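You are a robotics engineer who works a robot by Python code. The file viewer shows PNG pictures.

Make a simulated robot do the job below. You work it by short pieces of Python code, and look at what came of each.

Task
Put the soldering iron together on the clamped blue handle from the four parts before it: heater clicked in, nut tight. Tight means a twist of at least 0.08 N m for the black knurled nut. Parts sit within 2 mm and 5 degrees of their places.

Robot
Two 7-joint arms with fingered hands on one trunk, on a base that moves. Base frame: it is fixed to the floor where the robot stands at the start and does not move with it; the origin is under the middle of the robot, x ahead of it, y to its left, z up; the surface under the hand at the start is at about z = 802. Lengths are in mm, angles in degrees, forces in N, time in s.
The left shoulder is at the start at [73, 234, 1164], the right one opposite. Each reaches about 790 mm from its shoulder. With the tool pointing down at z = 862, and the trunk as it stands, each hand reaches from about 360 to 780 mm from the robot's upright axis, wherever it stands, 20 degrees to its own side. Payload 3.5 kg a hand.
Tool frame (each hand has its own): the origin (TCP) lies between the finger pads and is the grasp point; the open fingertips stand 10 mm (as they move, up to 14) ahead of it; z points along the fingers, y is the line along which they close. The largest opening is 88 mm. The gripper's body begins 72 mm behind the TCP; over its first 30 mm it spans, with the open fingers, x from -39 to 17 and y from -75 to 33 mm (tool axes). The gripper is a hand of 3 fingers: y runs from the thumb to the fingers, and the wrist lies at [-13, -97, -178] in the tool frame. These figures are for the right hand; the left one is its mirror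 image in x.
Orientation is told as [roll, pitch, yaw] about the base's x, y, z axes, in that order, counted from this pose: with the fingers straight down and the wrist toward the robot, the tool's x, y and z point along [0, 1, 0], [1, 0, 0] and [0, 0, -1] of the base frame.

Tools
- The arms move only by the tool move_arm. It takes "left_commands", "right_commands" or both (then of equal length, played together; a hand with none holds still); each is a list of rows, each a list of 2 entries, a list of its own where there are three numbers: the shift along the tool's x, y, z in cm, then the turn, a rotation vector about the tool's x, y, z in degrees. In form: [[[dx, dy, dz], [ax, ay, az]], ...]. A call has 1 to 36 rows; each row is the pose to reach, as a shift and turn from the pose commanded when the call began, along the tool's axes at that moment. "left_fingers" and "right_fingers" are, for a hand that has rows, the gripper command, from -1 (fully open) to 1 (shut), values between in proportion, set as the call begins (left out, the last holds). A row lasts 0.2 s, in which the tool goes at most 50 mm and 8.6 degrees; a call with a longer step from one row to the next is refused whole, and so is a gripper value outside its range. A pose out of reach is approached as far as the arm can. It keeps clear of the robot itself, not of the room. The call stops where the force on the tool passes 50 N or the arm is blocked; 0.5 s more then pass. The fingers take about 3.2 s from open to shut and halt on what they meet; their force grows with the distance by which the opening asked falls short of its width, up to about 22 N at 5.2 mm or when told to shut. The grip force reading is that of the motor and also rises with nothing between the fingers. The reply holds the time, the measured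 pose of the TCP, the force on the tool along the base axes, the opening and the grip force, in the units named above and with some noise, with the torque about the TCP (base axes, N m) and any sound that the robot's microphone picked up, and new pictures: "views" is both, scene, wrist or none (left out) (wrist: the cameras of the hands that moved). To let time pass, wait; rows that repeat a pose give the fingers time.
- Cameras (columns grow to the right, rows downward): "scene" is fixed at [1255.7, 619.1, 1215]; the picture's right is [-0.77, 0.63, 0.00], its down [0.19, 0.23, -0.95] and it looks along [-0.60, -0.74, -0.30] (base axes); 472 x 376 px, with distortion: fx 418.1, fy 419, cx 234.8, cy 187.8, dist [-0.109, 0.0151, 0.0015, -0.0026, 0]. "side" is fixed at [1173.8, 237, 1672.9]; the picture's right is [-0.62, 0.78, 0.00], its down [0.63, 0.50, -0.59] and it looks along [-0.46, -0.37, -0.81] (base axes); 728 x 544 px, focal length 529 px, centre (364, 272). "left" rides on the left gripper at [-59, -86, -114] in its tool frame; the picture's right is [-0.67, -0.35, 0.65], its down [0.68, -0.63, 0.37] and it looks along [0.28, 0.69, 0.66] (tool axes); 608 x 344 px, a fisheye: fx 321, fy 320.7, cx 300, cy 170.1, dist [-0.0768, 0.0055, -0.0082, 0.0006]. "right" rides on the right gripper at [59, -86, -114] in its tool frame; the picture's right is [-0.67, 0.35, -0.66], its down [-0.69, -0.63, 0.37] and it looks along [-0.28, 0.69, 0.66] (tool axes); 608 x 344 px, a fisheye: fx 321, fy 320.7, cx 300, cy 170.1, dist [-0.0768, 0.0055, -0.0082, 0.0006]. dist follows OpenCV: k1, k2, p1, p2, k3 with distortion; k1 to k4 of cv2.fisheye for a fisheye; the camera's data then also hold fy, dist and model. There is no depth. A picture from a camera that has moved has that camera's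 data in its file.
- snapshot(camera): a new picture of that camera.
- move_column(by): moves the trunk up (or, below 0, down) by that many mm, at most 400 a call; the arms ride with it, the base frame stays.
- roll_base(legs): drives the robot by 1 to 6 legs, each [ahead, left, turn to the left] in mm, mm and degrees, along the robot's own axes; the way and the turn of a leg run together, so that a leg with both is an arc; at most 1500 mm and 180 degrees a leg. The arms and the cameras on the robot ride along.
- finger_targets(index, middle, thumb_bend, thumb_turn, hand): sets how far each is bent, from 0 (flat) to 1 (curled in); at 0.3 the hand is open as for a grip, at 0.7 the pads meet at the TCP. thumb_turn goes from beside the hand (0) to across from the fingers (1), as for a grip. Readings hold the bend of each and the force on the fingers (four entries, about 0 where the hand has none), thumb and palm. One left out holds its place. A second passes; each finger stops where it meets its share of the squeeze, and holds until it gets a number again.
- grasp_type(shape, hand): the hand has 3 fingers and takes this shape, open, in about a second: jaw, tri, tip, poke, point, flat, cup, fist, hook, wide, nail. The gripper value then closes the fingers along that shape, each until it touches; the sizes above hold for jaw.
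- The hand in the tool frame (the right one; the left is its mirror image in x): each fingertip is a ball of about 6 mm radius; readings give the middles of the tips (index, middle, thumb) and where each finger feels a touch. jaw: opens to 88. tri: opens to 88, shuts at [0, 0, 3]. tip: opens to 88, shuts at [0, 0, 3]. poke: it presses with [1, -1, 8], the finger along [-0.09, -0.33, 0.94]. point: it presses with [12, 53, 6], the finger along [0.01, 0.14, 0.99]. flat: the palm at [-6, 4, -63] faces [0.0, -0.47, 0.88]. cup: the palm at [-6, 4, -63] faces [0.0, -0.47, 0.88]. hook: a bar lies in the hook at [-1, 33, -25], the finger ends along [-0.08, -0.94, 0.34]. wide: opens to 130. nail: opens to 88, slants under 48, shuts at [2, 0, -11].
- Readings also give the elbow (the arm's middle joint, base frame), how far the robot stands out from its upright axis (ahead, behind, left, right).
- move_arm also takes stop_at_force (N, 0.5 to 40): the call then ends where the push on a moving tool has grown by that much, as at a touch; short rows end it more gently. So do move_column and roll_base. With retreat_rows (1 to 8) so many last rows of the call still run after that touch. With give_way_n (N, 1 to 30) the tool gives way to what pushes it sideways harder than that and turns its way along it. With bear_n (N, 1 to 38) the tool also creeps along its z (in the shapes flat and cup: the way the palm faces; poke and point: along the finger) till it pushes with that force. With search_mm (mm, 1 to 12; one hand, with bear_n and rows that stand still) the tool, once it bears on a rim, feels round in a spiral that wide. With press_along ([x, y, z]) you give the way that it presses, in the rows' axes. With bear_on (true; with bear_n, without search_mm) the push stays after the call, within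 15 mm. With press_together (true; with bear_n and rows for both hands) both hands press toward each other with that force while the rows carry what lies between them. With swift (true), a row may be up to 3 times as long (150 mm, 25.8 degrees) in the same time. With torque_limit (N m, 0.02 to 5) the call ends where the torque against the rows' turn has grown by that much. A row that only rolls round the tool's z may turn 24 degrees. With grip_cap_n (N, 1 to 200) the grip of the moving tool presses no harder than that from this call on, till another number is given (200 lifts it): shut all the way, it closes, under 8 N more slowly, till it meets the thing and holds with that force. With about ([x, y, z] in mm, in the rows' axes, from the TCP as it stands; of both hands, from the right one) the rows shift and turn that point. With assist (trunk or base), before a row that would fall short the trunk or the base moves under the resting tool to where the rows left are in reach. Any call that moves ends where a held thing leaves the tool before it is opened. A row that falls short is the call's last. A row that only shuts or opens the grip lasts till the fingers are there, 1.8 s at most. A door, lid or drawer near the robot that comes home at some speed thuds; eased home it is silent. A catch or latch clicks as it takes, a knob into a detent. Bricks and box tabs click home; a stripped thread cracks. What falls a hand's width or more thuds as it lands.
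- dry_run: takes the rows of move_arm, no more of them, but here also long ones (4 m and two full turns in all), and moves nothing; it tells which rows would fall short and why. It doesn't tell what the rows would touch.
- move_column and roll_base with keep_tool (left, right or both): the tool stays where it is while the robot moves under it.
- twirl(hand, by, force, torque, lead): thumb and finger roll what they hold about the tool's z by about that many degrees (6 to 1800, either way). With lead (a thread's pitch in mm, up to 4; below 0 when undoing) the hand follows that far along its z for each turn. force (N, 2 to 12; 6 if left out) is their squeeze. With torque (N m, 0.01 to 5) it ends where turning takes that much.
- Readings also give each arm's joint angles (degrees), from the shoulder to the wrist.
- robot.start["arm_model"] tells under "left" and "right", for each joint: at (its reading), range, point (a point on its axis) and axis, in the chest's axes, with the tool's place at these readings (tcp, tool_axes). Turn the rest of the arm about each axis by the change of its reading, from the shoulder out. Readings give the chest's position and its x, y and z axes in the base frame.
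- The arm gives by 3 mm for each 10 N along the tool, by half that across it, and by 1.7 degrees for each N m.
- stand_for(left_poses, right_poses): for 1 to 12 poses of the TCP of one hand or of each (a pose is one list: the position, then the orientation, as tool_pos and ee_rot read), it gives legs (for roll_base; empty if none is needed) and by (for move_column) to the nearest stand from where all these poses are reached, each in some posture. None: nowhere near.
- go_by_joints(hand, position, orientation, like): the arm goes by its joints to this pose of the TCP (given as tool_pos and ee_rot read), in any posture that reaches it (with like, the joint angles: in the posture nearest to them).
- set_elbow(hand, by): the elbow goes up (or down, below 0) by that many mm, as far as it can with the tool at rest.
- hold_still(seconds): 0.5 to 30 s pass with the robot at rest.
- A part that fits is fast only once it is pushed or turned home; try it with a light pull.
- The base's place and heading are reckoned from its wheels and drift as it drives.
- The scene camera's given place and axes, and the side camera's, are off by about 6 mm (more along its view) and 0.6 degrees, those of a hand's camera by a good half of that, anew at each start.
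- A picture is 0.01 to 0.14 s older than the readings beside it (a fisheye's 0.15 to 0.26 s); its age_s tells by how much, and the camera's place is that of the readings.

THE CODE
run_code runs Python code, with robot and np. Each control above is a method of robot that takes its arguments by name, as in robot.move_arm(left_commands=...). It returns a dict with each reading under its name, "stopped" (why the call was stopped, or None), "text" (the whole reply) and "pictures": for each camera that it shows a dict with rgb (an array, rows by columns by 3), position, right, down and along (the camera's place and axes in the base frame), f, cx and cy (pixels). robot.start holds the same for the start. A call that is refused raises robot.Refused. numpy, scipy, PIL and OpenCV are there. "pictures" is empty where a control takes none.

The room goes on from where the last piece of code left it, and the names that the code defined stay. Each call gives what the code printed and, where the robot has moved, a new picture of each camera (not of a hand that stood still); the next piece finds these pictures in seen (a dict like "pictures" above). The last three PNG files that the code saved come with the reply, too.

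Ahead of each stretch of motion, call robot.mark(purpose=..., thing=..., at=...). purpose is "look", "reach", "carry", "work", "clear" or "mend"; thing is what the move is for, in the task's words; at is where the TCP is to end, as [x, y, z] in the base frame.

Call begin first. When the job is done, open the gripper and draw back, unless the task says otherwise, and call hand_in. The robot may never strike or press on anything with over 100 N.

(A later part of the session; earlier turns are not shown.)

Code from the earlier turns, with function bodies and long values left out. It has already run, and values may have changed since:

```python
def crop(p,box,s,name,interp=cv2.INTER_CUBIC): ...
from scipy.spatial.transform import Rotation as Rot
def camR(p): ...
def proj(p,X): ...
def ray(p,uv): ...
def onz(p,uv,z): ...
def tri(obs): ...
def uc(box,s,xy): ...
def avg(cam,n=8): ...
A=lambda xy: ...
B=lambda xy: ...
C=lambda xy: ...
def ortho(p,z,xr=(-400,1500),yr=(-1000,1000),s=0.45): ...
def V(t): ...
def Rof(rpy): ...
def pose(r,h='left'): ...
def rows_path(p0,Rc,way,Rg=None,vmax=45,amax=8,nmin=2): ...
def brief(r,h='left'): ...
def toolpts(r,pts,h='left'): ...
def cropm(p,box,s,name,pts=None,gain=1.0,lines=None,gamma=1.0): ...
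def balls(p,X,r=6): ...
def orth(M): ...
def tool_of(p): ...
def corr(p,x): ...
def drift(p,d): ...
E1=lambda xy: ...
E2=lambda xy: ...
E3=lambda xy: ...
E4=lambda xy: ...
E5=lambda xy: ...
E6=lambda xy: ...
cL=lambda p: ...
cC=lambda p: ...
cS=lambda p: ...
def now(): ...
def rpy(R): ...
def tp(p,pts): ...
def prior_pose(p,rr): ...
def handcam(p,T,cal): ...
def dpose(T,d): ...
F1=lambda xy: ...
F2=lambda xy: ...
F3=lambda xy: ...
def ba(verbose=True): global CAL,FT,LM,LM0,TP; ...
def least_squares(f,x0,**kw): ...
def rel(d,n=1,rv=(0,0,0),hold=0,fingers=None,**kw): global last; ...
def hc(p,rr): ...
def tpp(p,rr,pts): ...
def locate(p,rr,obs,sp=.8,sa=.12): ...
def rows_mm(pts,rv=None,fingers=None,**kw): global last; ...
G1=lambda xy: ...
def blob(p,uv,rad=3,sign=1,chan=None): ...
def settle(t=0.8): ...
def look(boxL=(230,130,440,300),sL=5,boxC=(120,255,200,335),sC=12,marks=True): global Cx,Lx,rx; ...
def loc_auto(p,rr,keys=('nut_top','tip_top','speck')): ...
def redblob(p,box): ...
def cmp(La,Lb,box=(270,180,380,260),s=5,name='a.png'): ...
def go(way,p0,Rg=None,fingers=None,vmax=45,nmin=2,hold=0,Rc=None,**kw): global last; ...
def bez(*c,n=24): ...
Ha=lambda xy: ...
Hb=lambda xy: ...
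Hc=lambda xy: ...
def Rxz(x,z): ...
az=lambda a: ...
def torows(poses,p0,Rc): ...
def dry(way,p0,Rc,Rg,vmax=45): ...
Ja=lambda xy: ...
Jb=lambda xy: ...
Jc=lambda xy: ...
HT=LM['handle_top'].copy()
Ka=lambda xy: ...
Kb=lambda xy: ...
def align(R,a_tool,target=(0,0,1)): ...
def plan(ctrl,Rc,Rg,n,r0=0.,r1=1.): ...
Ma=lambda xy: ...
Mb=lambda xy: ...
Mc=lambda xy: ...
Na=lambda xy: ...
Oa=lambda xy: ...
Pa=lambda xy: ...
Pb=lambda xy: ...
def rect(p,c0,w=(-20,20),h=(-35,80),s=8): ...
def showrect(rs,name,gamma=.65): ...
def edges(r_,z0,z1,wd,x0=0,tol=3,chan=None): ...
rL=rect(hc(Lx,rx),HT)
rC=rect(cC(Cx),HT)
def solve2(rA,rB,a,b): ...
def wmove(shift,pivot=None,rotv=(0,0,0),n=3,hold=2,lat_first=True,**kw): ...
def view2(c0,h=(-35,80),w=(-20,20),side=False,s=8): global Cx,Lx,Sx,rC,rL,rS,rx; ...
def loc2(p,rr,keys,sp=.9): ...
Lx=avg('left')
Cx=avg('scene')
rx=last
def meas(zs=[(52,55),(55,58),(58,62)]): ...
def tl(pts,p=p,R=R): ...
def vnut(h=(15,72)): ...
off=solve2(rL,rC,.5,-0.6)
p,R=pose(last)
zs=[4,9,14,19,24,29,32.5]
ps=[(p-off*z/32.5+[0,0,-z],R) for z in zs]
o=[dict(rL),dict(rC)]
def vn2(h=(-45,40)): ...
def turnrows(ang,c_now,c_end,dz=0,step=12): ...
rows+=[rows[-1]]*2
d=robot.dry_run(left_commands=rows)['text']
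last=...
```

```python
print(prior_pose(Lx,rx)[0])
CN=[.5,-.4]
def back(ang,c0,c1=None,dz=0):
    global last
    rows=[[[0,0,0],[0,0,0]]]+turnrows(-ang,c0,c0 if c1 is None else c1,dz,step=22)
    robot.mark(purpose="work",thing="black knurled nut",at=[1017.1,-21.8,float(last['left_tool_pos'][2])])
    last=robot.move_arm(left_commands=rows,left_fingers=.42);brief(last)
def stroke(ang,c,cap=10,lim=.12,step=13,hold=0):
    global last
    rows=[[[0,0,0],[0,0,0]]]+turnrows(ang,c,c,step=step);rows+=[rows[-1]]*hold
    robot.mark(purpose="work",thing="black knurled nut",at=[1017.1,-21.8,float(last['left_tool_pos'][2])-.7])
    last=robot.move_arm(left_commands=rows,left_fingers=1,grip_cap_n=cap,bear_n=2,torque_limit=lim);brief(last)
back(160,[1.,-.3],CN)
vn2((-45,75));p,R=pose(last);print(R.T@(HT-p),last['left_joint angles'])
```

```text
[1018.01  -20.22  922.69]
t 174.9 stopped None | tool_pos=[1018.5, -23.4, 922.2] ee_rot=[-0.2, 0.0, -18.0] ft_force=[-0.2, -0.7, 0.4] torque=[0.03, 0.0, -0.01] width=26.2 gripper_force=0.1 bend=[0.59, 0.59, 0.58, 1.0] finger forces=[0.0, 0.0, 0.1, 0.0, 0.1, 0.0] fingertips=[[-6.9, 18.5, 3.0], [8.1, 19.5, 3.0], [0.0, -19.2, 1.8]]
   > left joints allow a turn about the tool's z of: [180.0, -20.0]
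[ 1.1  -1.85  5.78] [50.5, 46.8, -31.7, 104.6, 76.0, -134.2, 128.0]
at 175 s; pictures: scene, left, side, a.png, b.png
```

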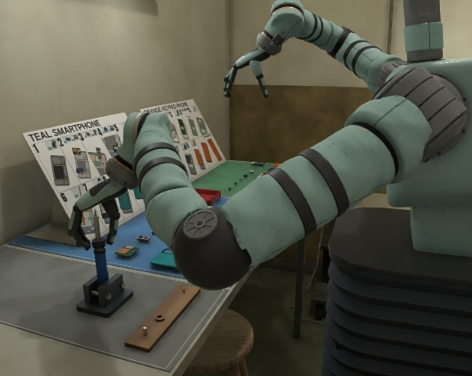

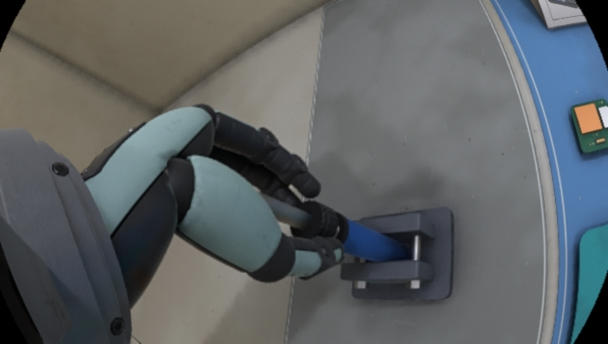

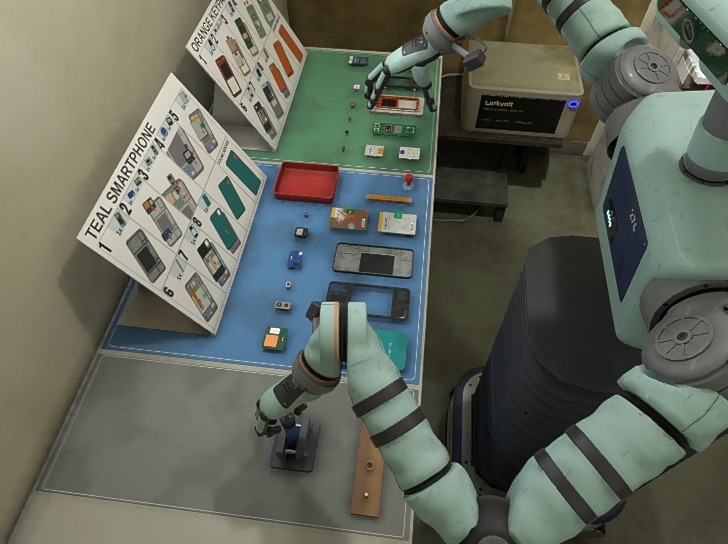

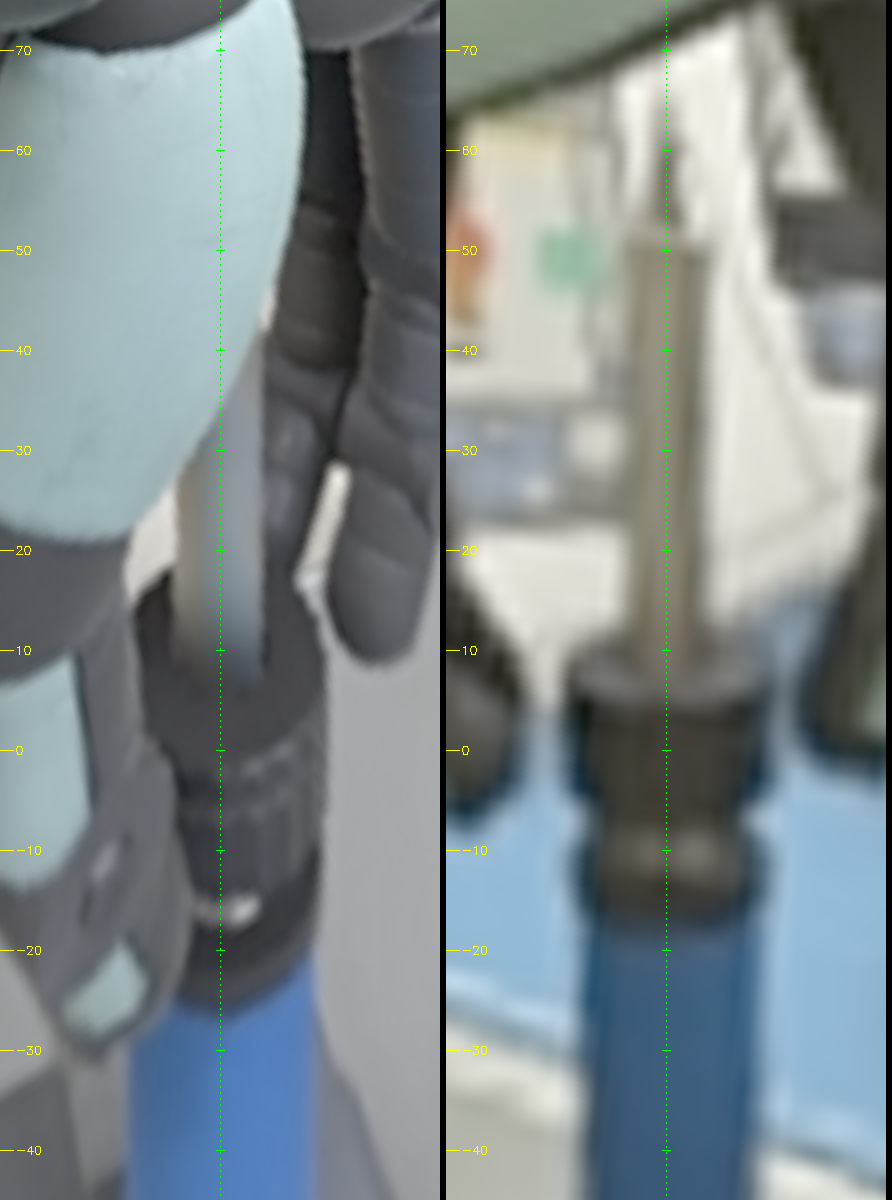

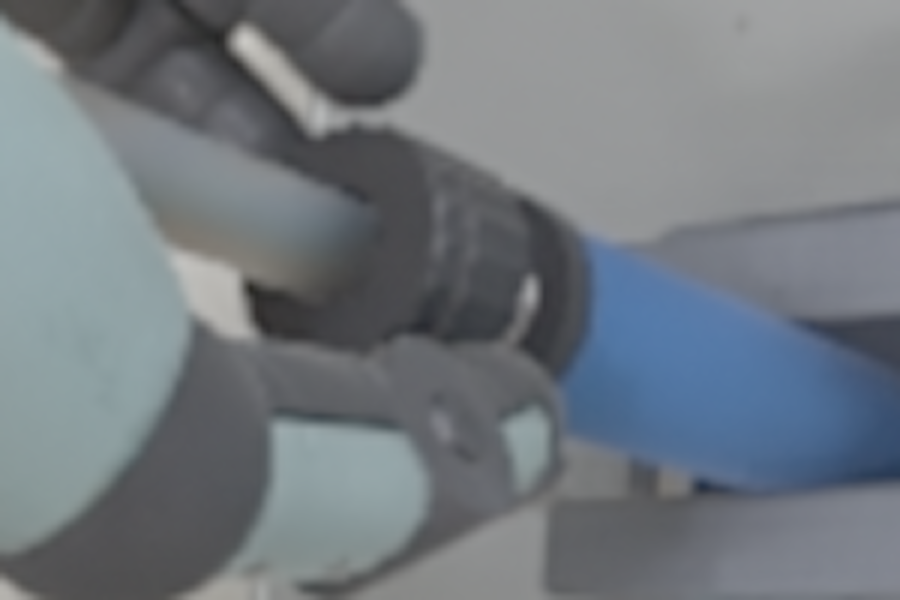

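```python
NV=[(Lx,Cx,rx)]
stroke(160,CN,hold=1)
vn2((-45,75))
```

```text
t 179.6 stopped None | tool_pos=[1016.8, -21.1, 920.6] ee_rot=[0.1, -0.1, -178.4] ft_force=[-1.3, 0.4, 1.7] torque=[0.01, -0.02, 0.02] width=14.9 gripper_force=9.7 bend=[0.65, 0.65, 0.62, 1.0] finger forces=[4.8, 5.6, 0.1, 0.0, 8.5, 0.0] fingertips=[[-6.8, 11.9, 3.5], [7.6, 11.1, 2.2], [-1.2, -15.1, 2.6]]
   > left_touch: [[-5.7, 8.1, 3.0], [5.9, 8.9, 2.1], [-0.2, -11.2, 1.9]]
   > left joints allow a turn about the tool's z of: [20.0, -180.0]
at 180 s; pictures: scene, left, side, a.png, b.png
```

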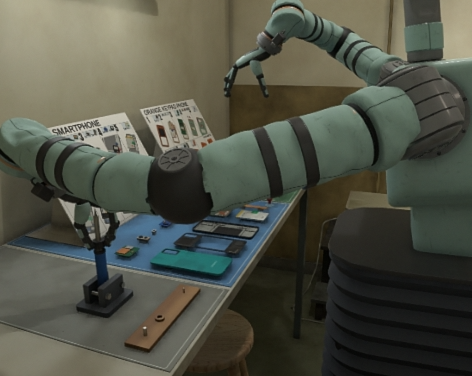

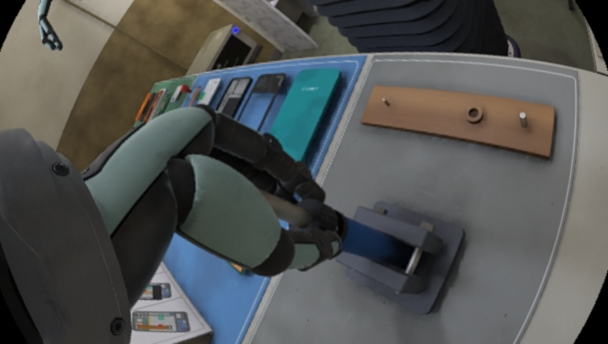

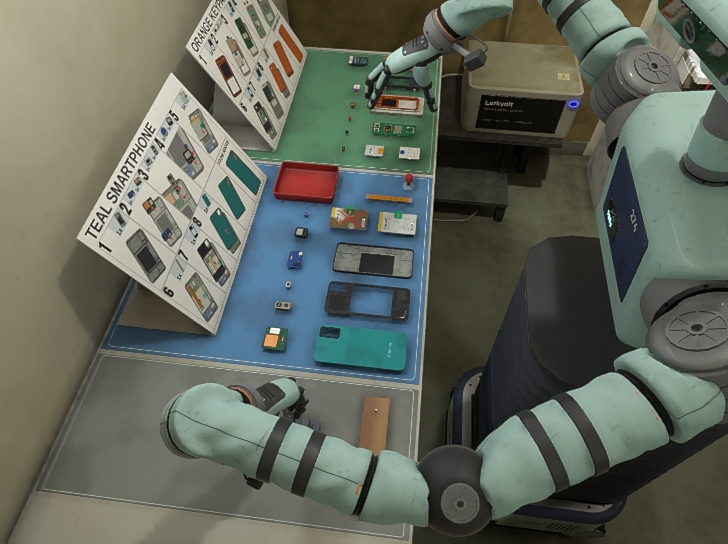

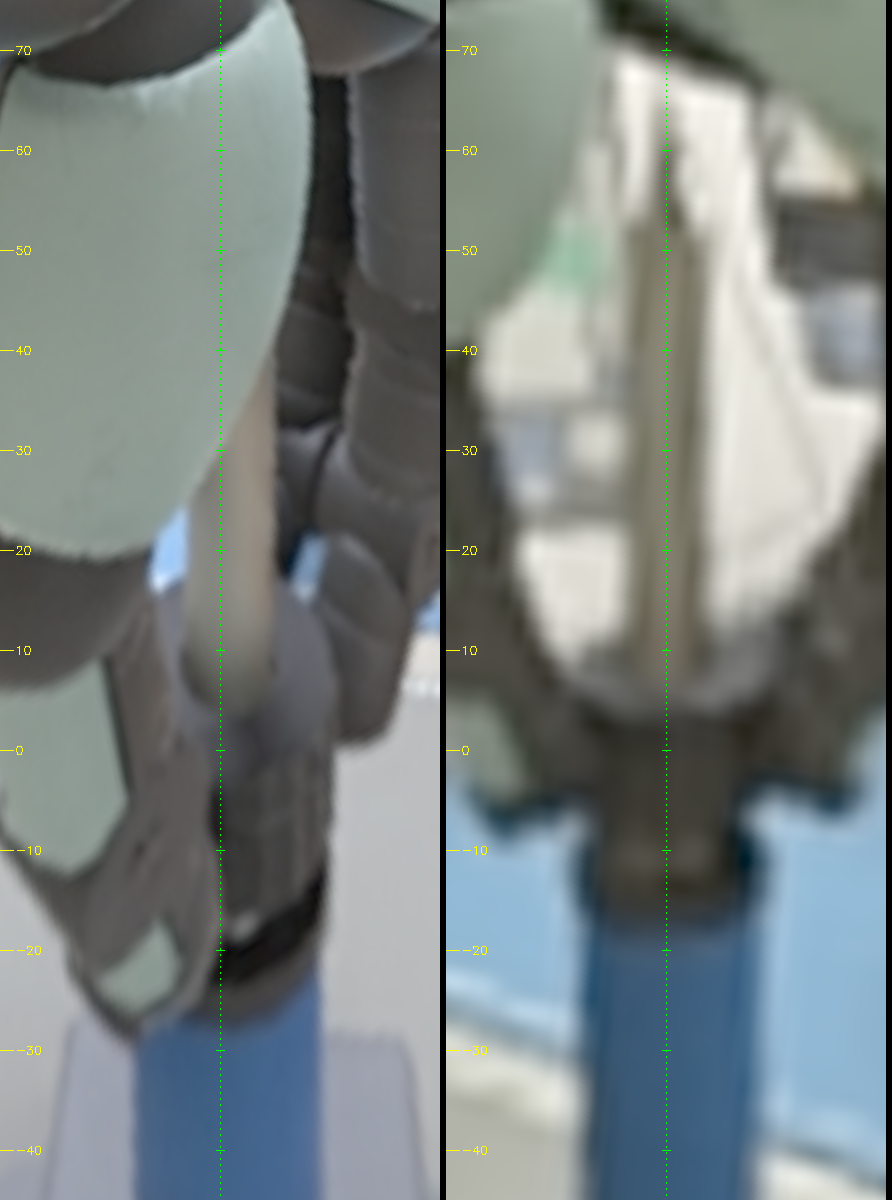

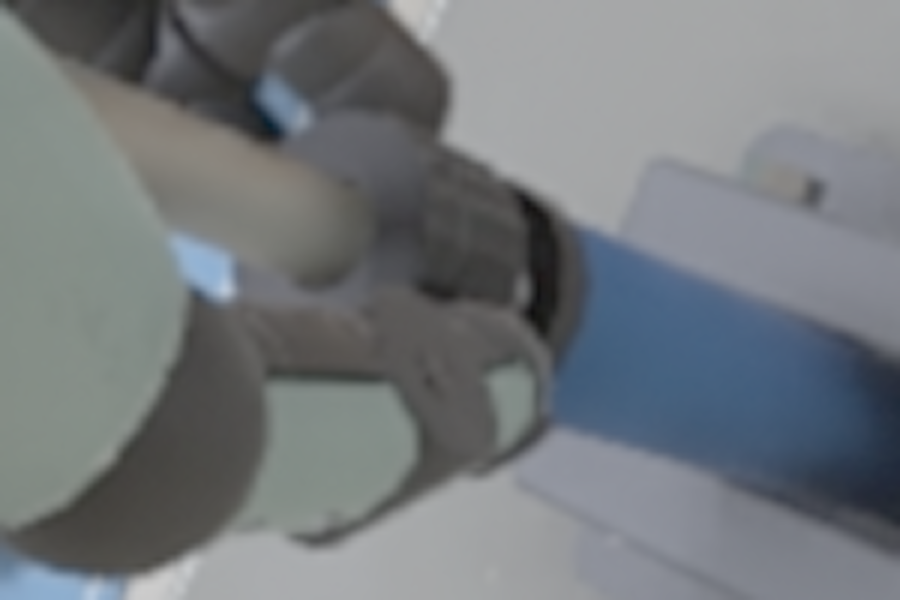

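```python
for k in range(2):
    back(160,CN,dz=-.3)
    if last['stopped'] or max(last['left_finger forces'])>.6: break
    NV.append((avg('left'),avg('scene',12),last))
    stroke(160,CN,hold=1)
    if last['stopped'] or last['left_finger forces'][5]>.5 or abs(last['left_torque'][2])>.07: break
vn2((-45,75))
o=[rect(cC(c_),HT,(-15,15),(-25,20),10) for l_,c_,r_ in NV]
for r_ in o: r_['im']=r_['im']*1.5
showrect(o,'c.png')
```

```text
t 182.9 stopped None | tool_pos=[1017.9, -21.3, 920.8] ee_rot=[-0.2, -0.1, -18.0] ft_force=[0.5, -0.4, 0.9] torque=[0.01, 0.04, 0.0] width=23.6 gripper_force=0.0 bend=[0.59, 0.58, 0.6, 1.0] finger forces=[0.0, 0.1, 0.0, 0.0, 0.1, 0.1] fingertips=[[-7.1, 18.4, 3.0], [8.1, 17.8, 3.3], [-0.5, -19.3, 3.2]]
   > left joints allow a turn about the tool's z of: [180.0, -20.0]
t 187.8 stopped None | tool_pos=[1018.0, -22.4, 919.9] ee_rot=[-0.2, -0.2, -178.2] ft_force=[-1.3, 0.4, 1.7] torque=[0.01, 0.0, 0.0] width=13.6 gripper_force=10.3 bend=[0.64, 0.64, 0.63, 1.0] finger forces=[4.2, 6.3, 0.1, 0.0, 8.9, 0.0] fingertips=[[-8.1, 12.3, 3.7], [8.0, 12.4, 3.7], [0.9, -15.3, 2.0]]
   > left_touch: [[-6.2, 8.4, 3.0], [6.1, 9.5, 3.8], [0.1, -11.0, 1.6]]
   > left joints allow a turn about the tool's z of: [20.0, -180.0]
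t 191.1 stopped None | tool_pos=[1016.9, -22.6, 918.5] ee_rot=[0.0, 0.0, -18.2] ft_force=[0.4, 0.0, 0.7] torque=[0.01, 0.01, 0.02] width=24.8 gripper_force=0.1 bend=[0.58, 0.58, 0.59, 1.0] finger forces=[0.1, 0.0, 0.0, 0.0, 0.1, 0.0] fingertips=[[-6.5, 19.1, 4.6], [8.0, 18.8, 3.0], [0.9, -19.2, 3.2]]
   > left joints allow a turn about the tool's z of: [180.0, -20.0]
t 196.6 stopped None | tool_pos=[1018.2, -22.1, 916.6] ee_rot=[0.1, -0.1, -178.6] ft_force=[0.3, 1.8, 1.7] torque=[0.05, 0.03, -0.01] width=14.3 gripper_force=10.0 bend=[0.64, 0.64, 0.62, 1.0] finger forces=[6.0, 3.5, 0.0, 0.0, 9.0, 0.0] fingertips=[[-8.0, 12.2, 3.6], [7.8, 13.0, 2.4], [-1.1, -14.4, 1.8]]
   > left_touch: [[-6.9, 9.4, 4.0], [5.8, 8.9, 3.1], [-1.6, -10.9, 1.8]]
   > left joints allow a turn about the tool's z of: [20.0, -190.0]
at 197 s; pictures: scene, left, side, a.png, b.png, c.png
```

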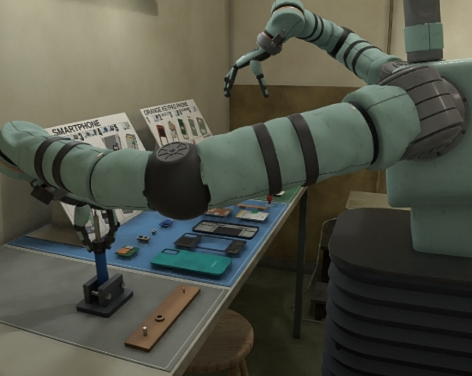

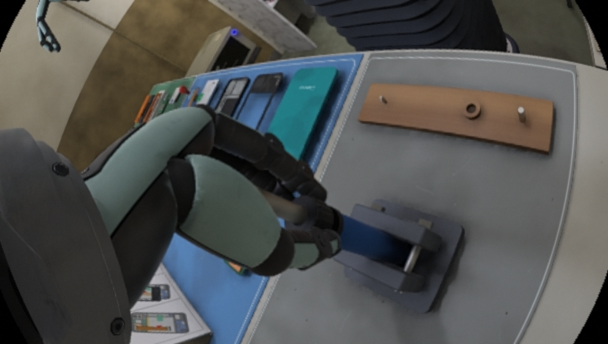

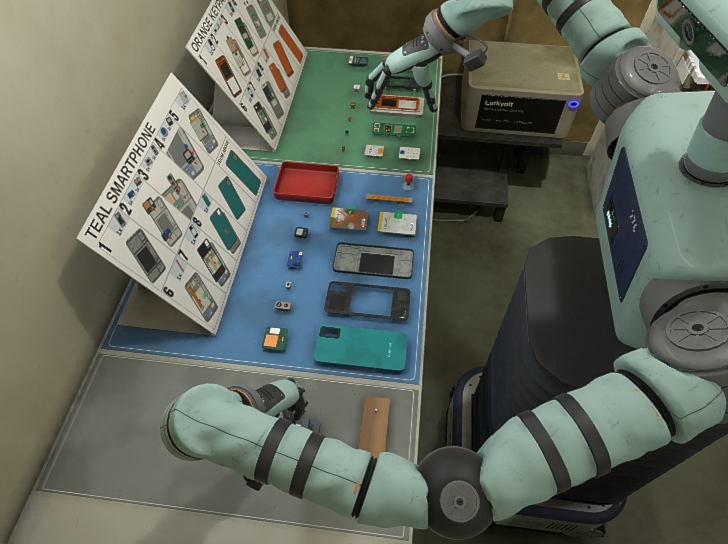

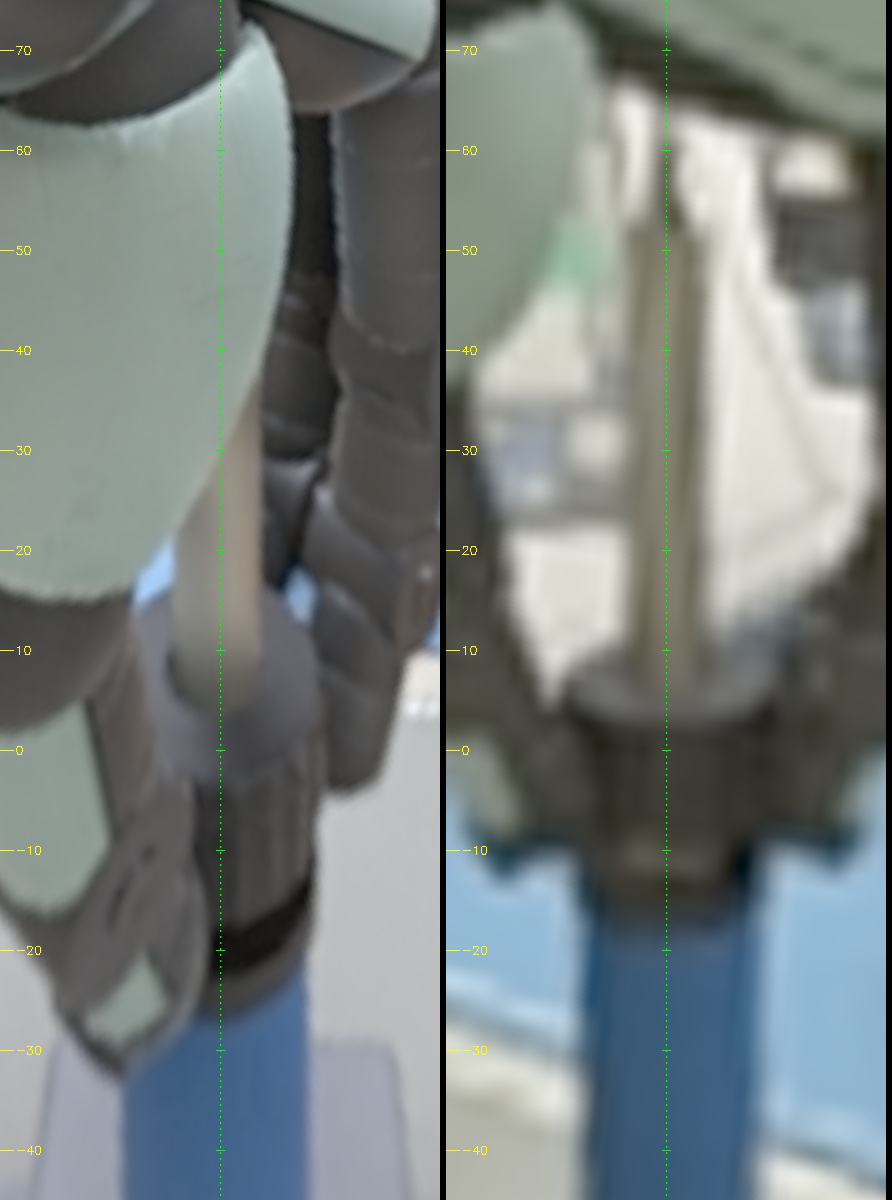

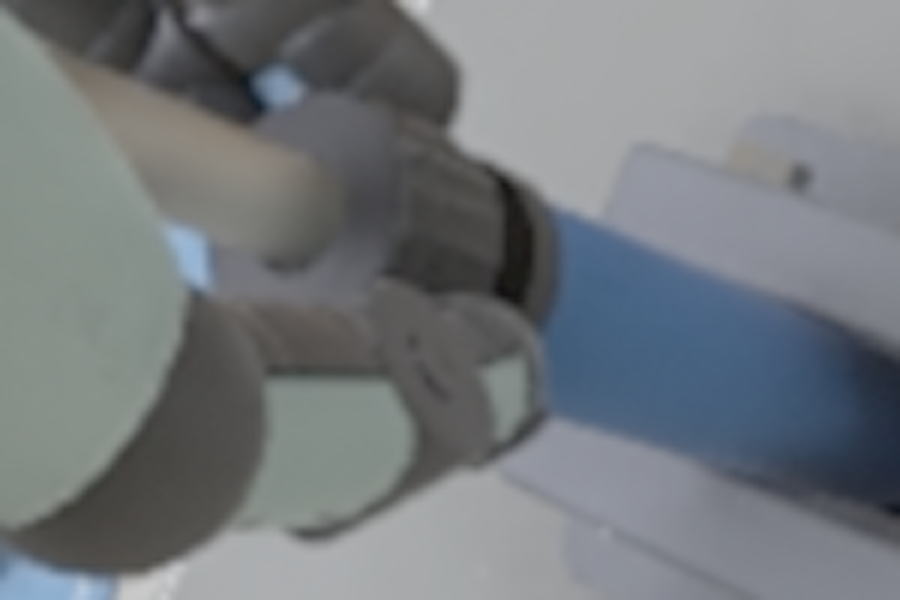

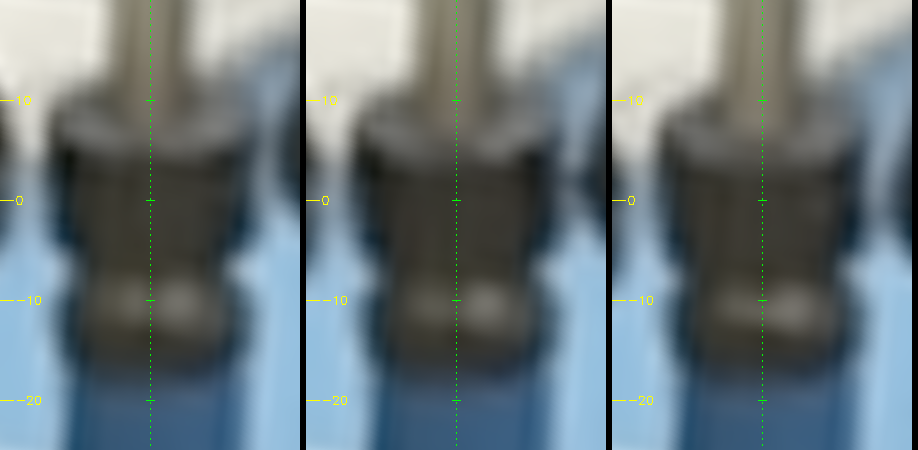

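```python
print(prior_pose(Lx,rx)[0])
def stroke(ang,c,cap=10,lim=.12,step=13,hold=0,dz=.6):
    global last
    rows=[[[0,0,0],[0,0,0]]]+turnrows(ang,c,c,dz=dz,step=step);rows+=[rows[-1]]*hold
    robot.mark(purpose="work",thing="black knurled nut",at=[1017.1,-21.8,float(last['left_tool_pos'][2])-dz])
    last=robot.move_arm(left_commands=rows,left_fingers=1,grip_cap_n=cap,torque_limit=lim);brief(last)
for k in range(2):
    if k==0: back(160,[.2,-.2],CN,dz=-3.3)
    else: back(160,CN)
    if last['stopped'] or max(last['left_finger forces'])>.6: break
    NV.append((avg('left'),avg('scene',12),last))
    stroke(160,CN,hold=1)
    if last['stopped'] or last['left_finger forces'][5]>.5 or abs(last['left_torque'][2])>.06 or np.linalg.norm(last['left_ft_force'])>6: break
vn2((-45,75))
o=[rect(cC(c_),HT,(-15,15),(-25,20),8) for l_,c_,r_ in NV]
for r_ in o: r_['im']=r_['im']*1.5
showrect(o,'c.png')
```

```text
[1017.65  -22.24  916.33]
t 199.9 stopped None | tool_pos=[1017.1, -22.8, 919.2] ee_rot=[-0.1, 0.0, -18.2] ft_force=[0.6, -0.2, 0.3] torque=[0.0, 0.03, -0.01] width=25.4 gripper_force=0.0 bend=[0.59, 0.59, 0.59, 1.0] finger forces=[0.1, 0.1, 0.0, 0.0, 0.1, 0.1] fingertips=[[-7.4, 18.4, 2.9], [7.1, 17.2, 4.0], [0.2, -19.9, 2.0]]
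   > left joints allow a turn about the tool's z of: [180.0, -30.0]
t 204.5 stopped None | tool_pos=[1017.9, -23.3, 919.5] ee_rot=[-0.2, 0.0, -178.3] ft_force=[-0.5, 0.2, 0.2] torque=[0.03, 0.04, 0.01] width=15.4 gripper_force=7.1 bend=[0.64, 0.64, 0.63, 1.0] finger forces=[3.8, 5.6, 0.0, 0.0, 8.2, 0.1] fingertips=[[-7.7, 13.7, 3.0], [8.5, 13.3, 2.7], [0.7, -14.1, 1.9]]
   > left_touch: [[-5.0, 9.7, 2.9], [6.1, 10.3, 3.3], [-0.7, -10.6, 1.7]]
   > left joints allow a turn about the tool's z of: [20.0, -190.0]
t 207.8 stopped None | tool_pos=[1018.3, -23.8, 919.2] ee_rot=[-0.3, 0.3, -18.1] ft_force=[0.2, 0.3, 0.4] torque=[0.02, 0.02, -0.02] width=24.2 gripper_force=0.2 bend=[0.59, 0.59, 0.6, 1.0] finger forces=[0.0, 0.0, 0.0, 0.0, 0.0, 0.0] fingertips=[[-7.7, 19.0, 3.5], [8.4, 18.0, 2.9], [-0.3, -18.0, 2.6]]
   > left joints allow a turn about the tool's z of: [180.0, -30.0]
t 212.0 stopped None | tool_pos=[1017.1, -19.7, 918.1] ee_rot=[0.3, -0.4, -178.0] ft_force=[-1.0, 3.8, 1.7] torque=[0.04, -0.02, 0.05] width=14.3 gripper_force=9.5 bend=[0.65, 0.63, 0.63, 1.0] finger forces=[4.4, 6.4, 0.0, 0.1, 9.6, 0.0] fingertips=[[-7.6, 11.4, 3.7], [7.7, 12.5, 3.0], [-0.1, -14.0, 2.2]]
   > left_touch: [[-5.1, 9.2, 2.5], [6.4, 10.3, 2.9], [1.1, -11.0, 1.7]]
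   > left joints allow a turn about the tool's z of: [20.0, -190.0]
at 212 s; pictures: scene, side, a.png, b.png, c.png
```

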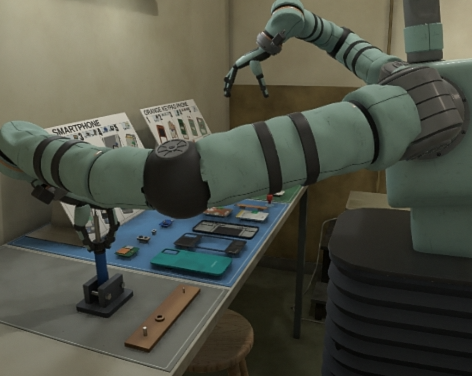

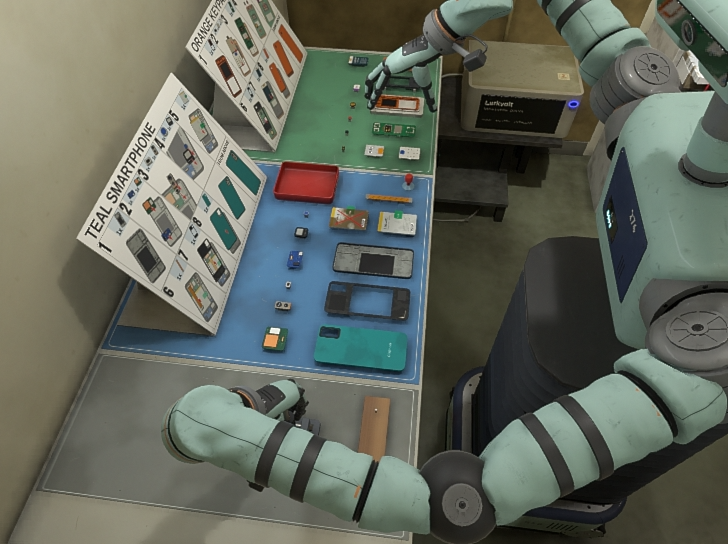

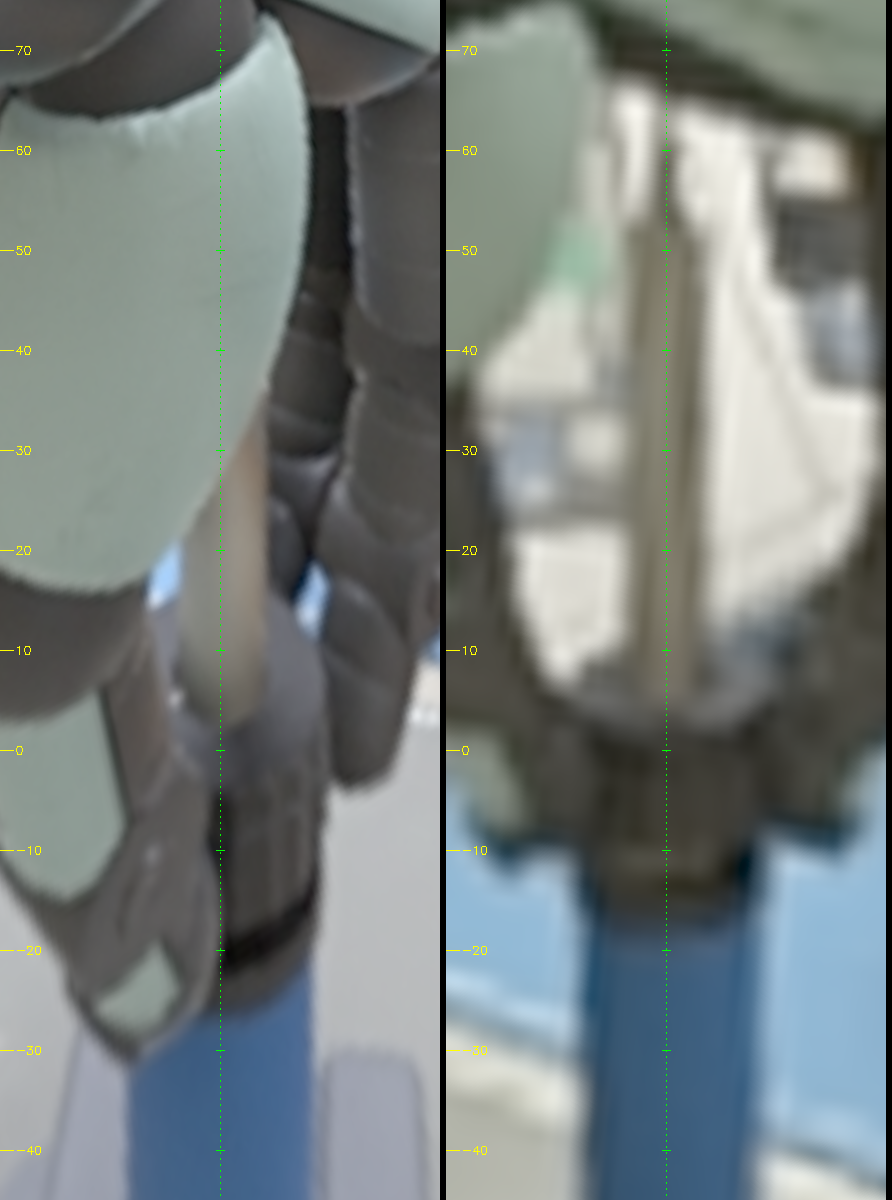

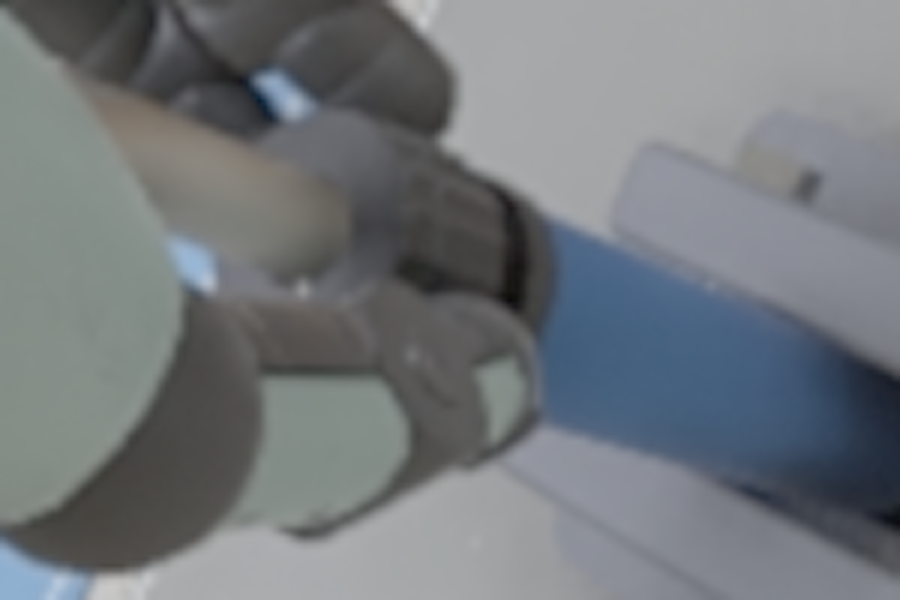

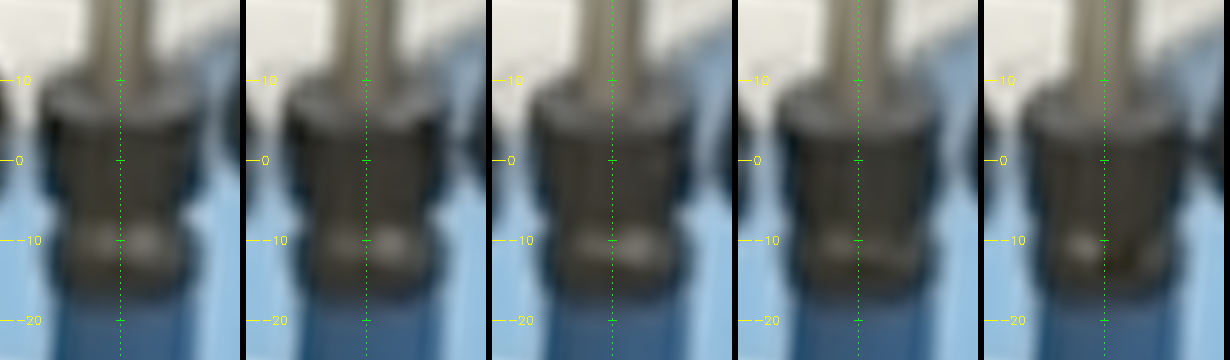

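```python
print(robot.snapshot(camera='scene').keys())
back(160,[.3,-.4],CN,dz=-1.0)
if not last['stopped'] and max(last['left_finger forces'])<.6:
    NV.append((avg('left'),avg('scene',12),last))
    stroke(160,CN,cap=14,lim=.12,step=8,hold=2,dz=.4)
vn2((-45,75))
```

```text
dict_keys(['stopped', 'text', 'taken', 'pictures'])
t 215.2 stopped None | tool_pos=[1018.9, -22.0, 919.4] ee_rot=[0.0, 0.2, -18.2] ft_force=[0.8, 0.4, -0.9] torque=[-0.03, -0.01, 0.03] width=24.2 gripper_force=0.1 bend=[0.58, 0.58, 0.59, 1.0] finger forces=[0.1, 0.0, 0.1, 0.0, 0.0, 0.0] fingertips=[[-8.3, 18.8, 2.4], [6.1, 18.7, 4.7], [0.9, -20.1, 3.0]]
   > left joints allow a turn about the tool's z of: [180.0, -30.0]
t 221.0 stopped None | tool_pos=[1017.7, -21.2, 919.3] ee_rot=[-0.1, -0.3, -178.2] ft_force=[-0.9, 1.5, 0.0] torque=[0.05, 0.03, 0.04] width=13.4 gripper_force=9.7 bend=[0.65, 0.64, 0.63, 1.0] finger forces=[5.4, 6.1, 0.0, 0.0, 9.6, 0.1] fingertips=[[-8.3, 12.3, 3.0], [6.7, 13.5, 4.7], [0.9, -14.6, 3.7]]
   > left_mean force: [-0.58, 0.82, 0.34]
   > left_touch: [[-6.5, 9.9, 3.1], [4.8, 10.1, 3.4], [-0.3, -10.7, 3.2]]
   > left joints allow a turn about the tool's z of: [20.0, -190.0]
at 221 s; pictures: scene, side, a.png, b.png
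```

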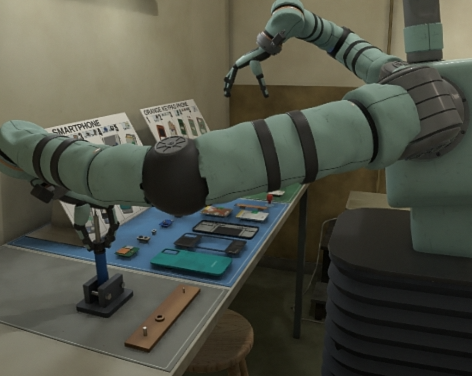

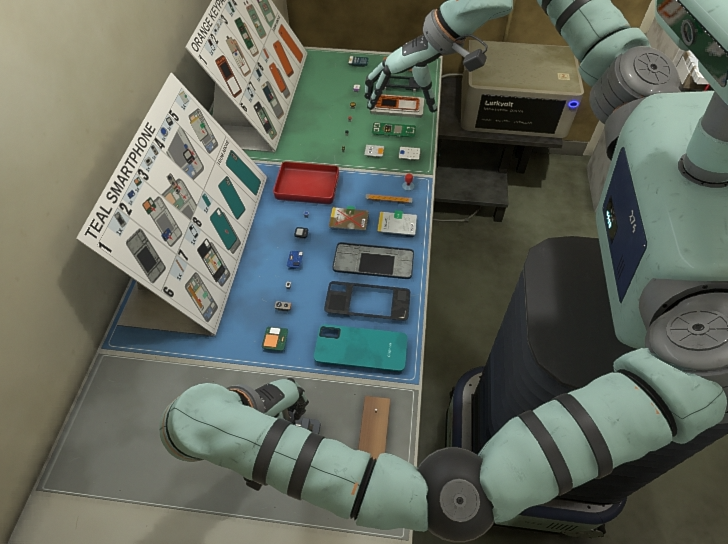

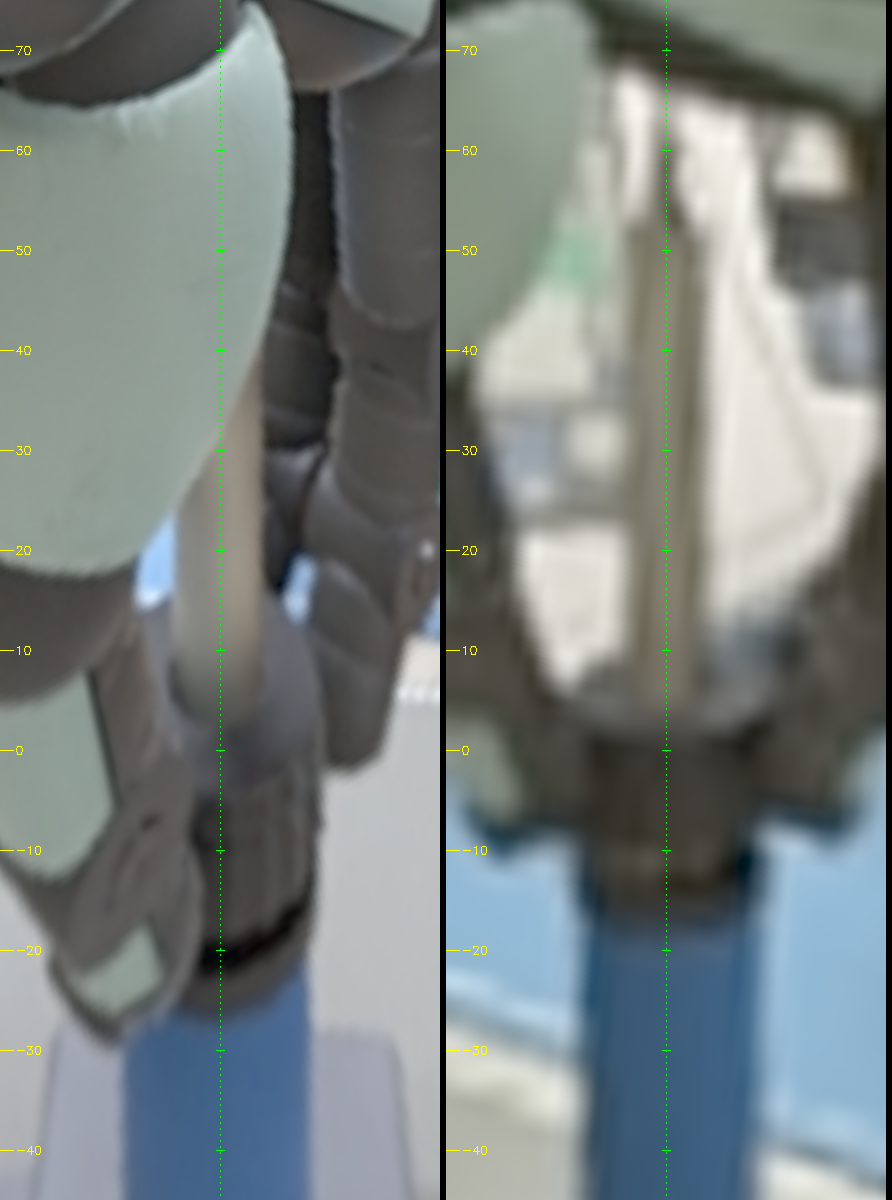

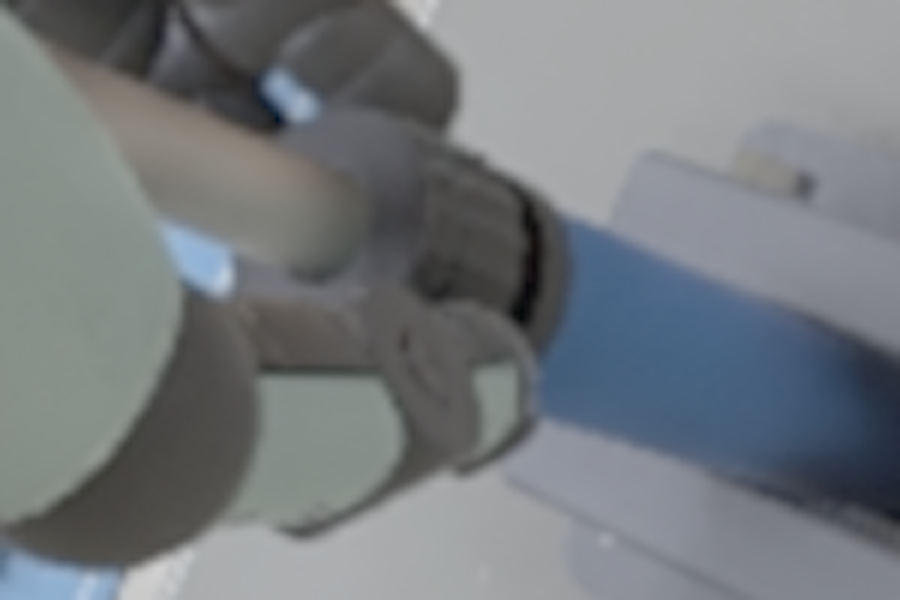

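```python
back(160,[.4,-.1],CN,dz=.6)
if not last['stopped'] and max(last['left_finger forces'])<.6:
    NV.append((avg('left'),avg('scene',12),last))
    rel([0,0,0],n=1,hold=2,fingers=1,grip_cap_n=15)
vn2((-45,75));G0=(Lx,Cx,rx)
```

```text
t 224.3 stopped None | tool_pos=[1018.1, -23.0, 919.3] ee_rot=[-0.1, 0.2, -18.3] ft_force=[-0.3, 0.3, -0.1] torque=[0.0, 0.0, -0.03] width=24.9 gripper_force=0.1 bend=[0.58, 0.59, 0.59, 1.0] finger forces=[0.1, 0.0, 0.1, 0.0, 0.0, 0.0] fingertips=[[-8.1, 18.6, 2.9], [7.7, 19.3, 3.1], [0.2, -19.2, 2.9]]
   > left joints allow a turn about the tool's z of: [180.0, -30.0]
t 226.1 stopped None | tool_pos=[1017.7, -21.2, 917.2] ee_rot=[0.0, 0.3, -18.3] ft_force=[-1.5, -0.1, -0.8] torque=[-0.02, -0.01, 0.01] width=15.6 gripper_force=14.6 bend=[0.64, 0.65, 0.63, 1.0] finger forces=[6.2, 5.4, 0.0, 0.0, 13.3, 0.1] fingertips=[[-6.4, 12.2, 3.0], [7.9, 12.4, 3.3], [0.4, -14.1, 2.3]]
   > left_mean force: [-0.84, 0.55, 0.05]
   > left_touch: [[-4.6, 8.9, 3.4], [6.5, 9.7, 3.0], [-0.6, -9.7, 1.4]]
   > left joints allow a turn about the tool's z of: [180.0, -30.0]
at 226 s; pictures: scene, left, side, a.png, b.png
```

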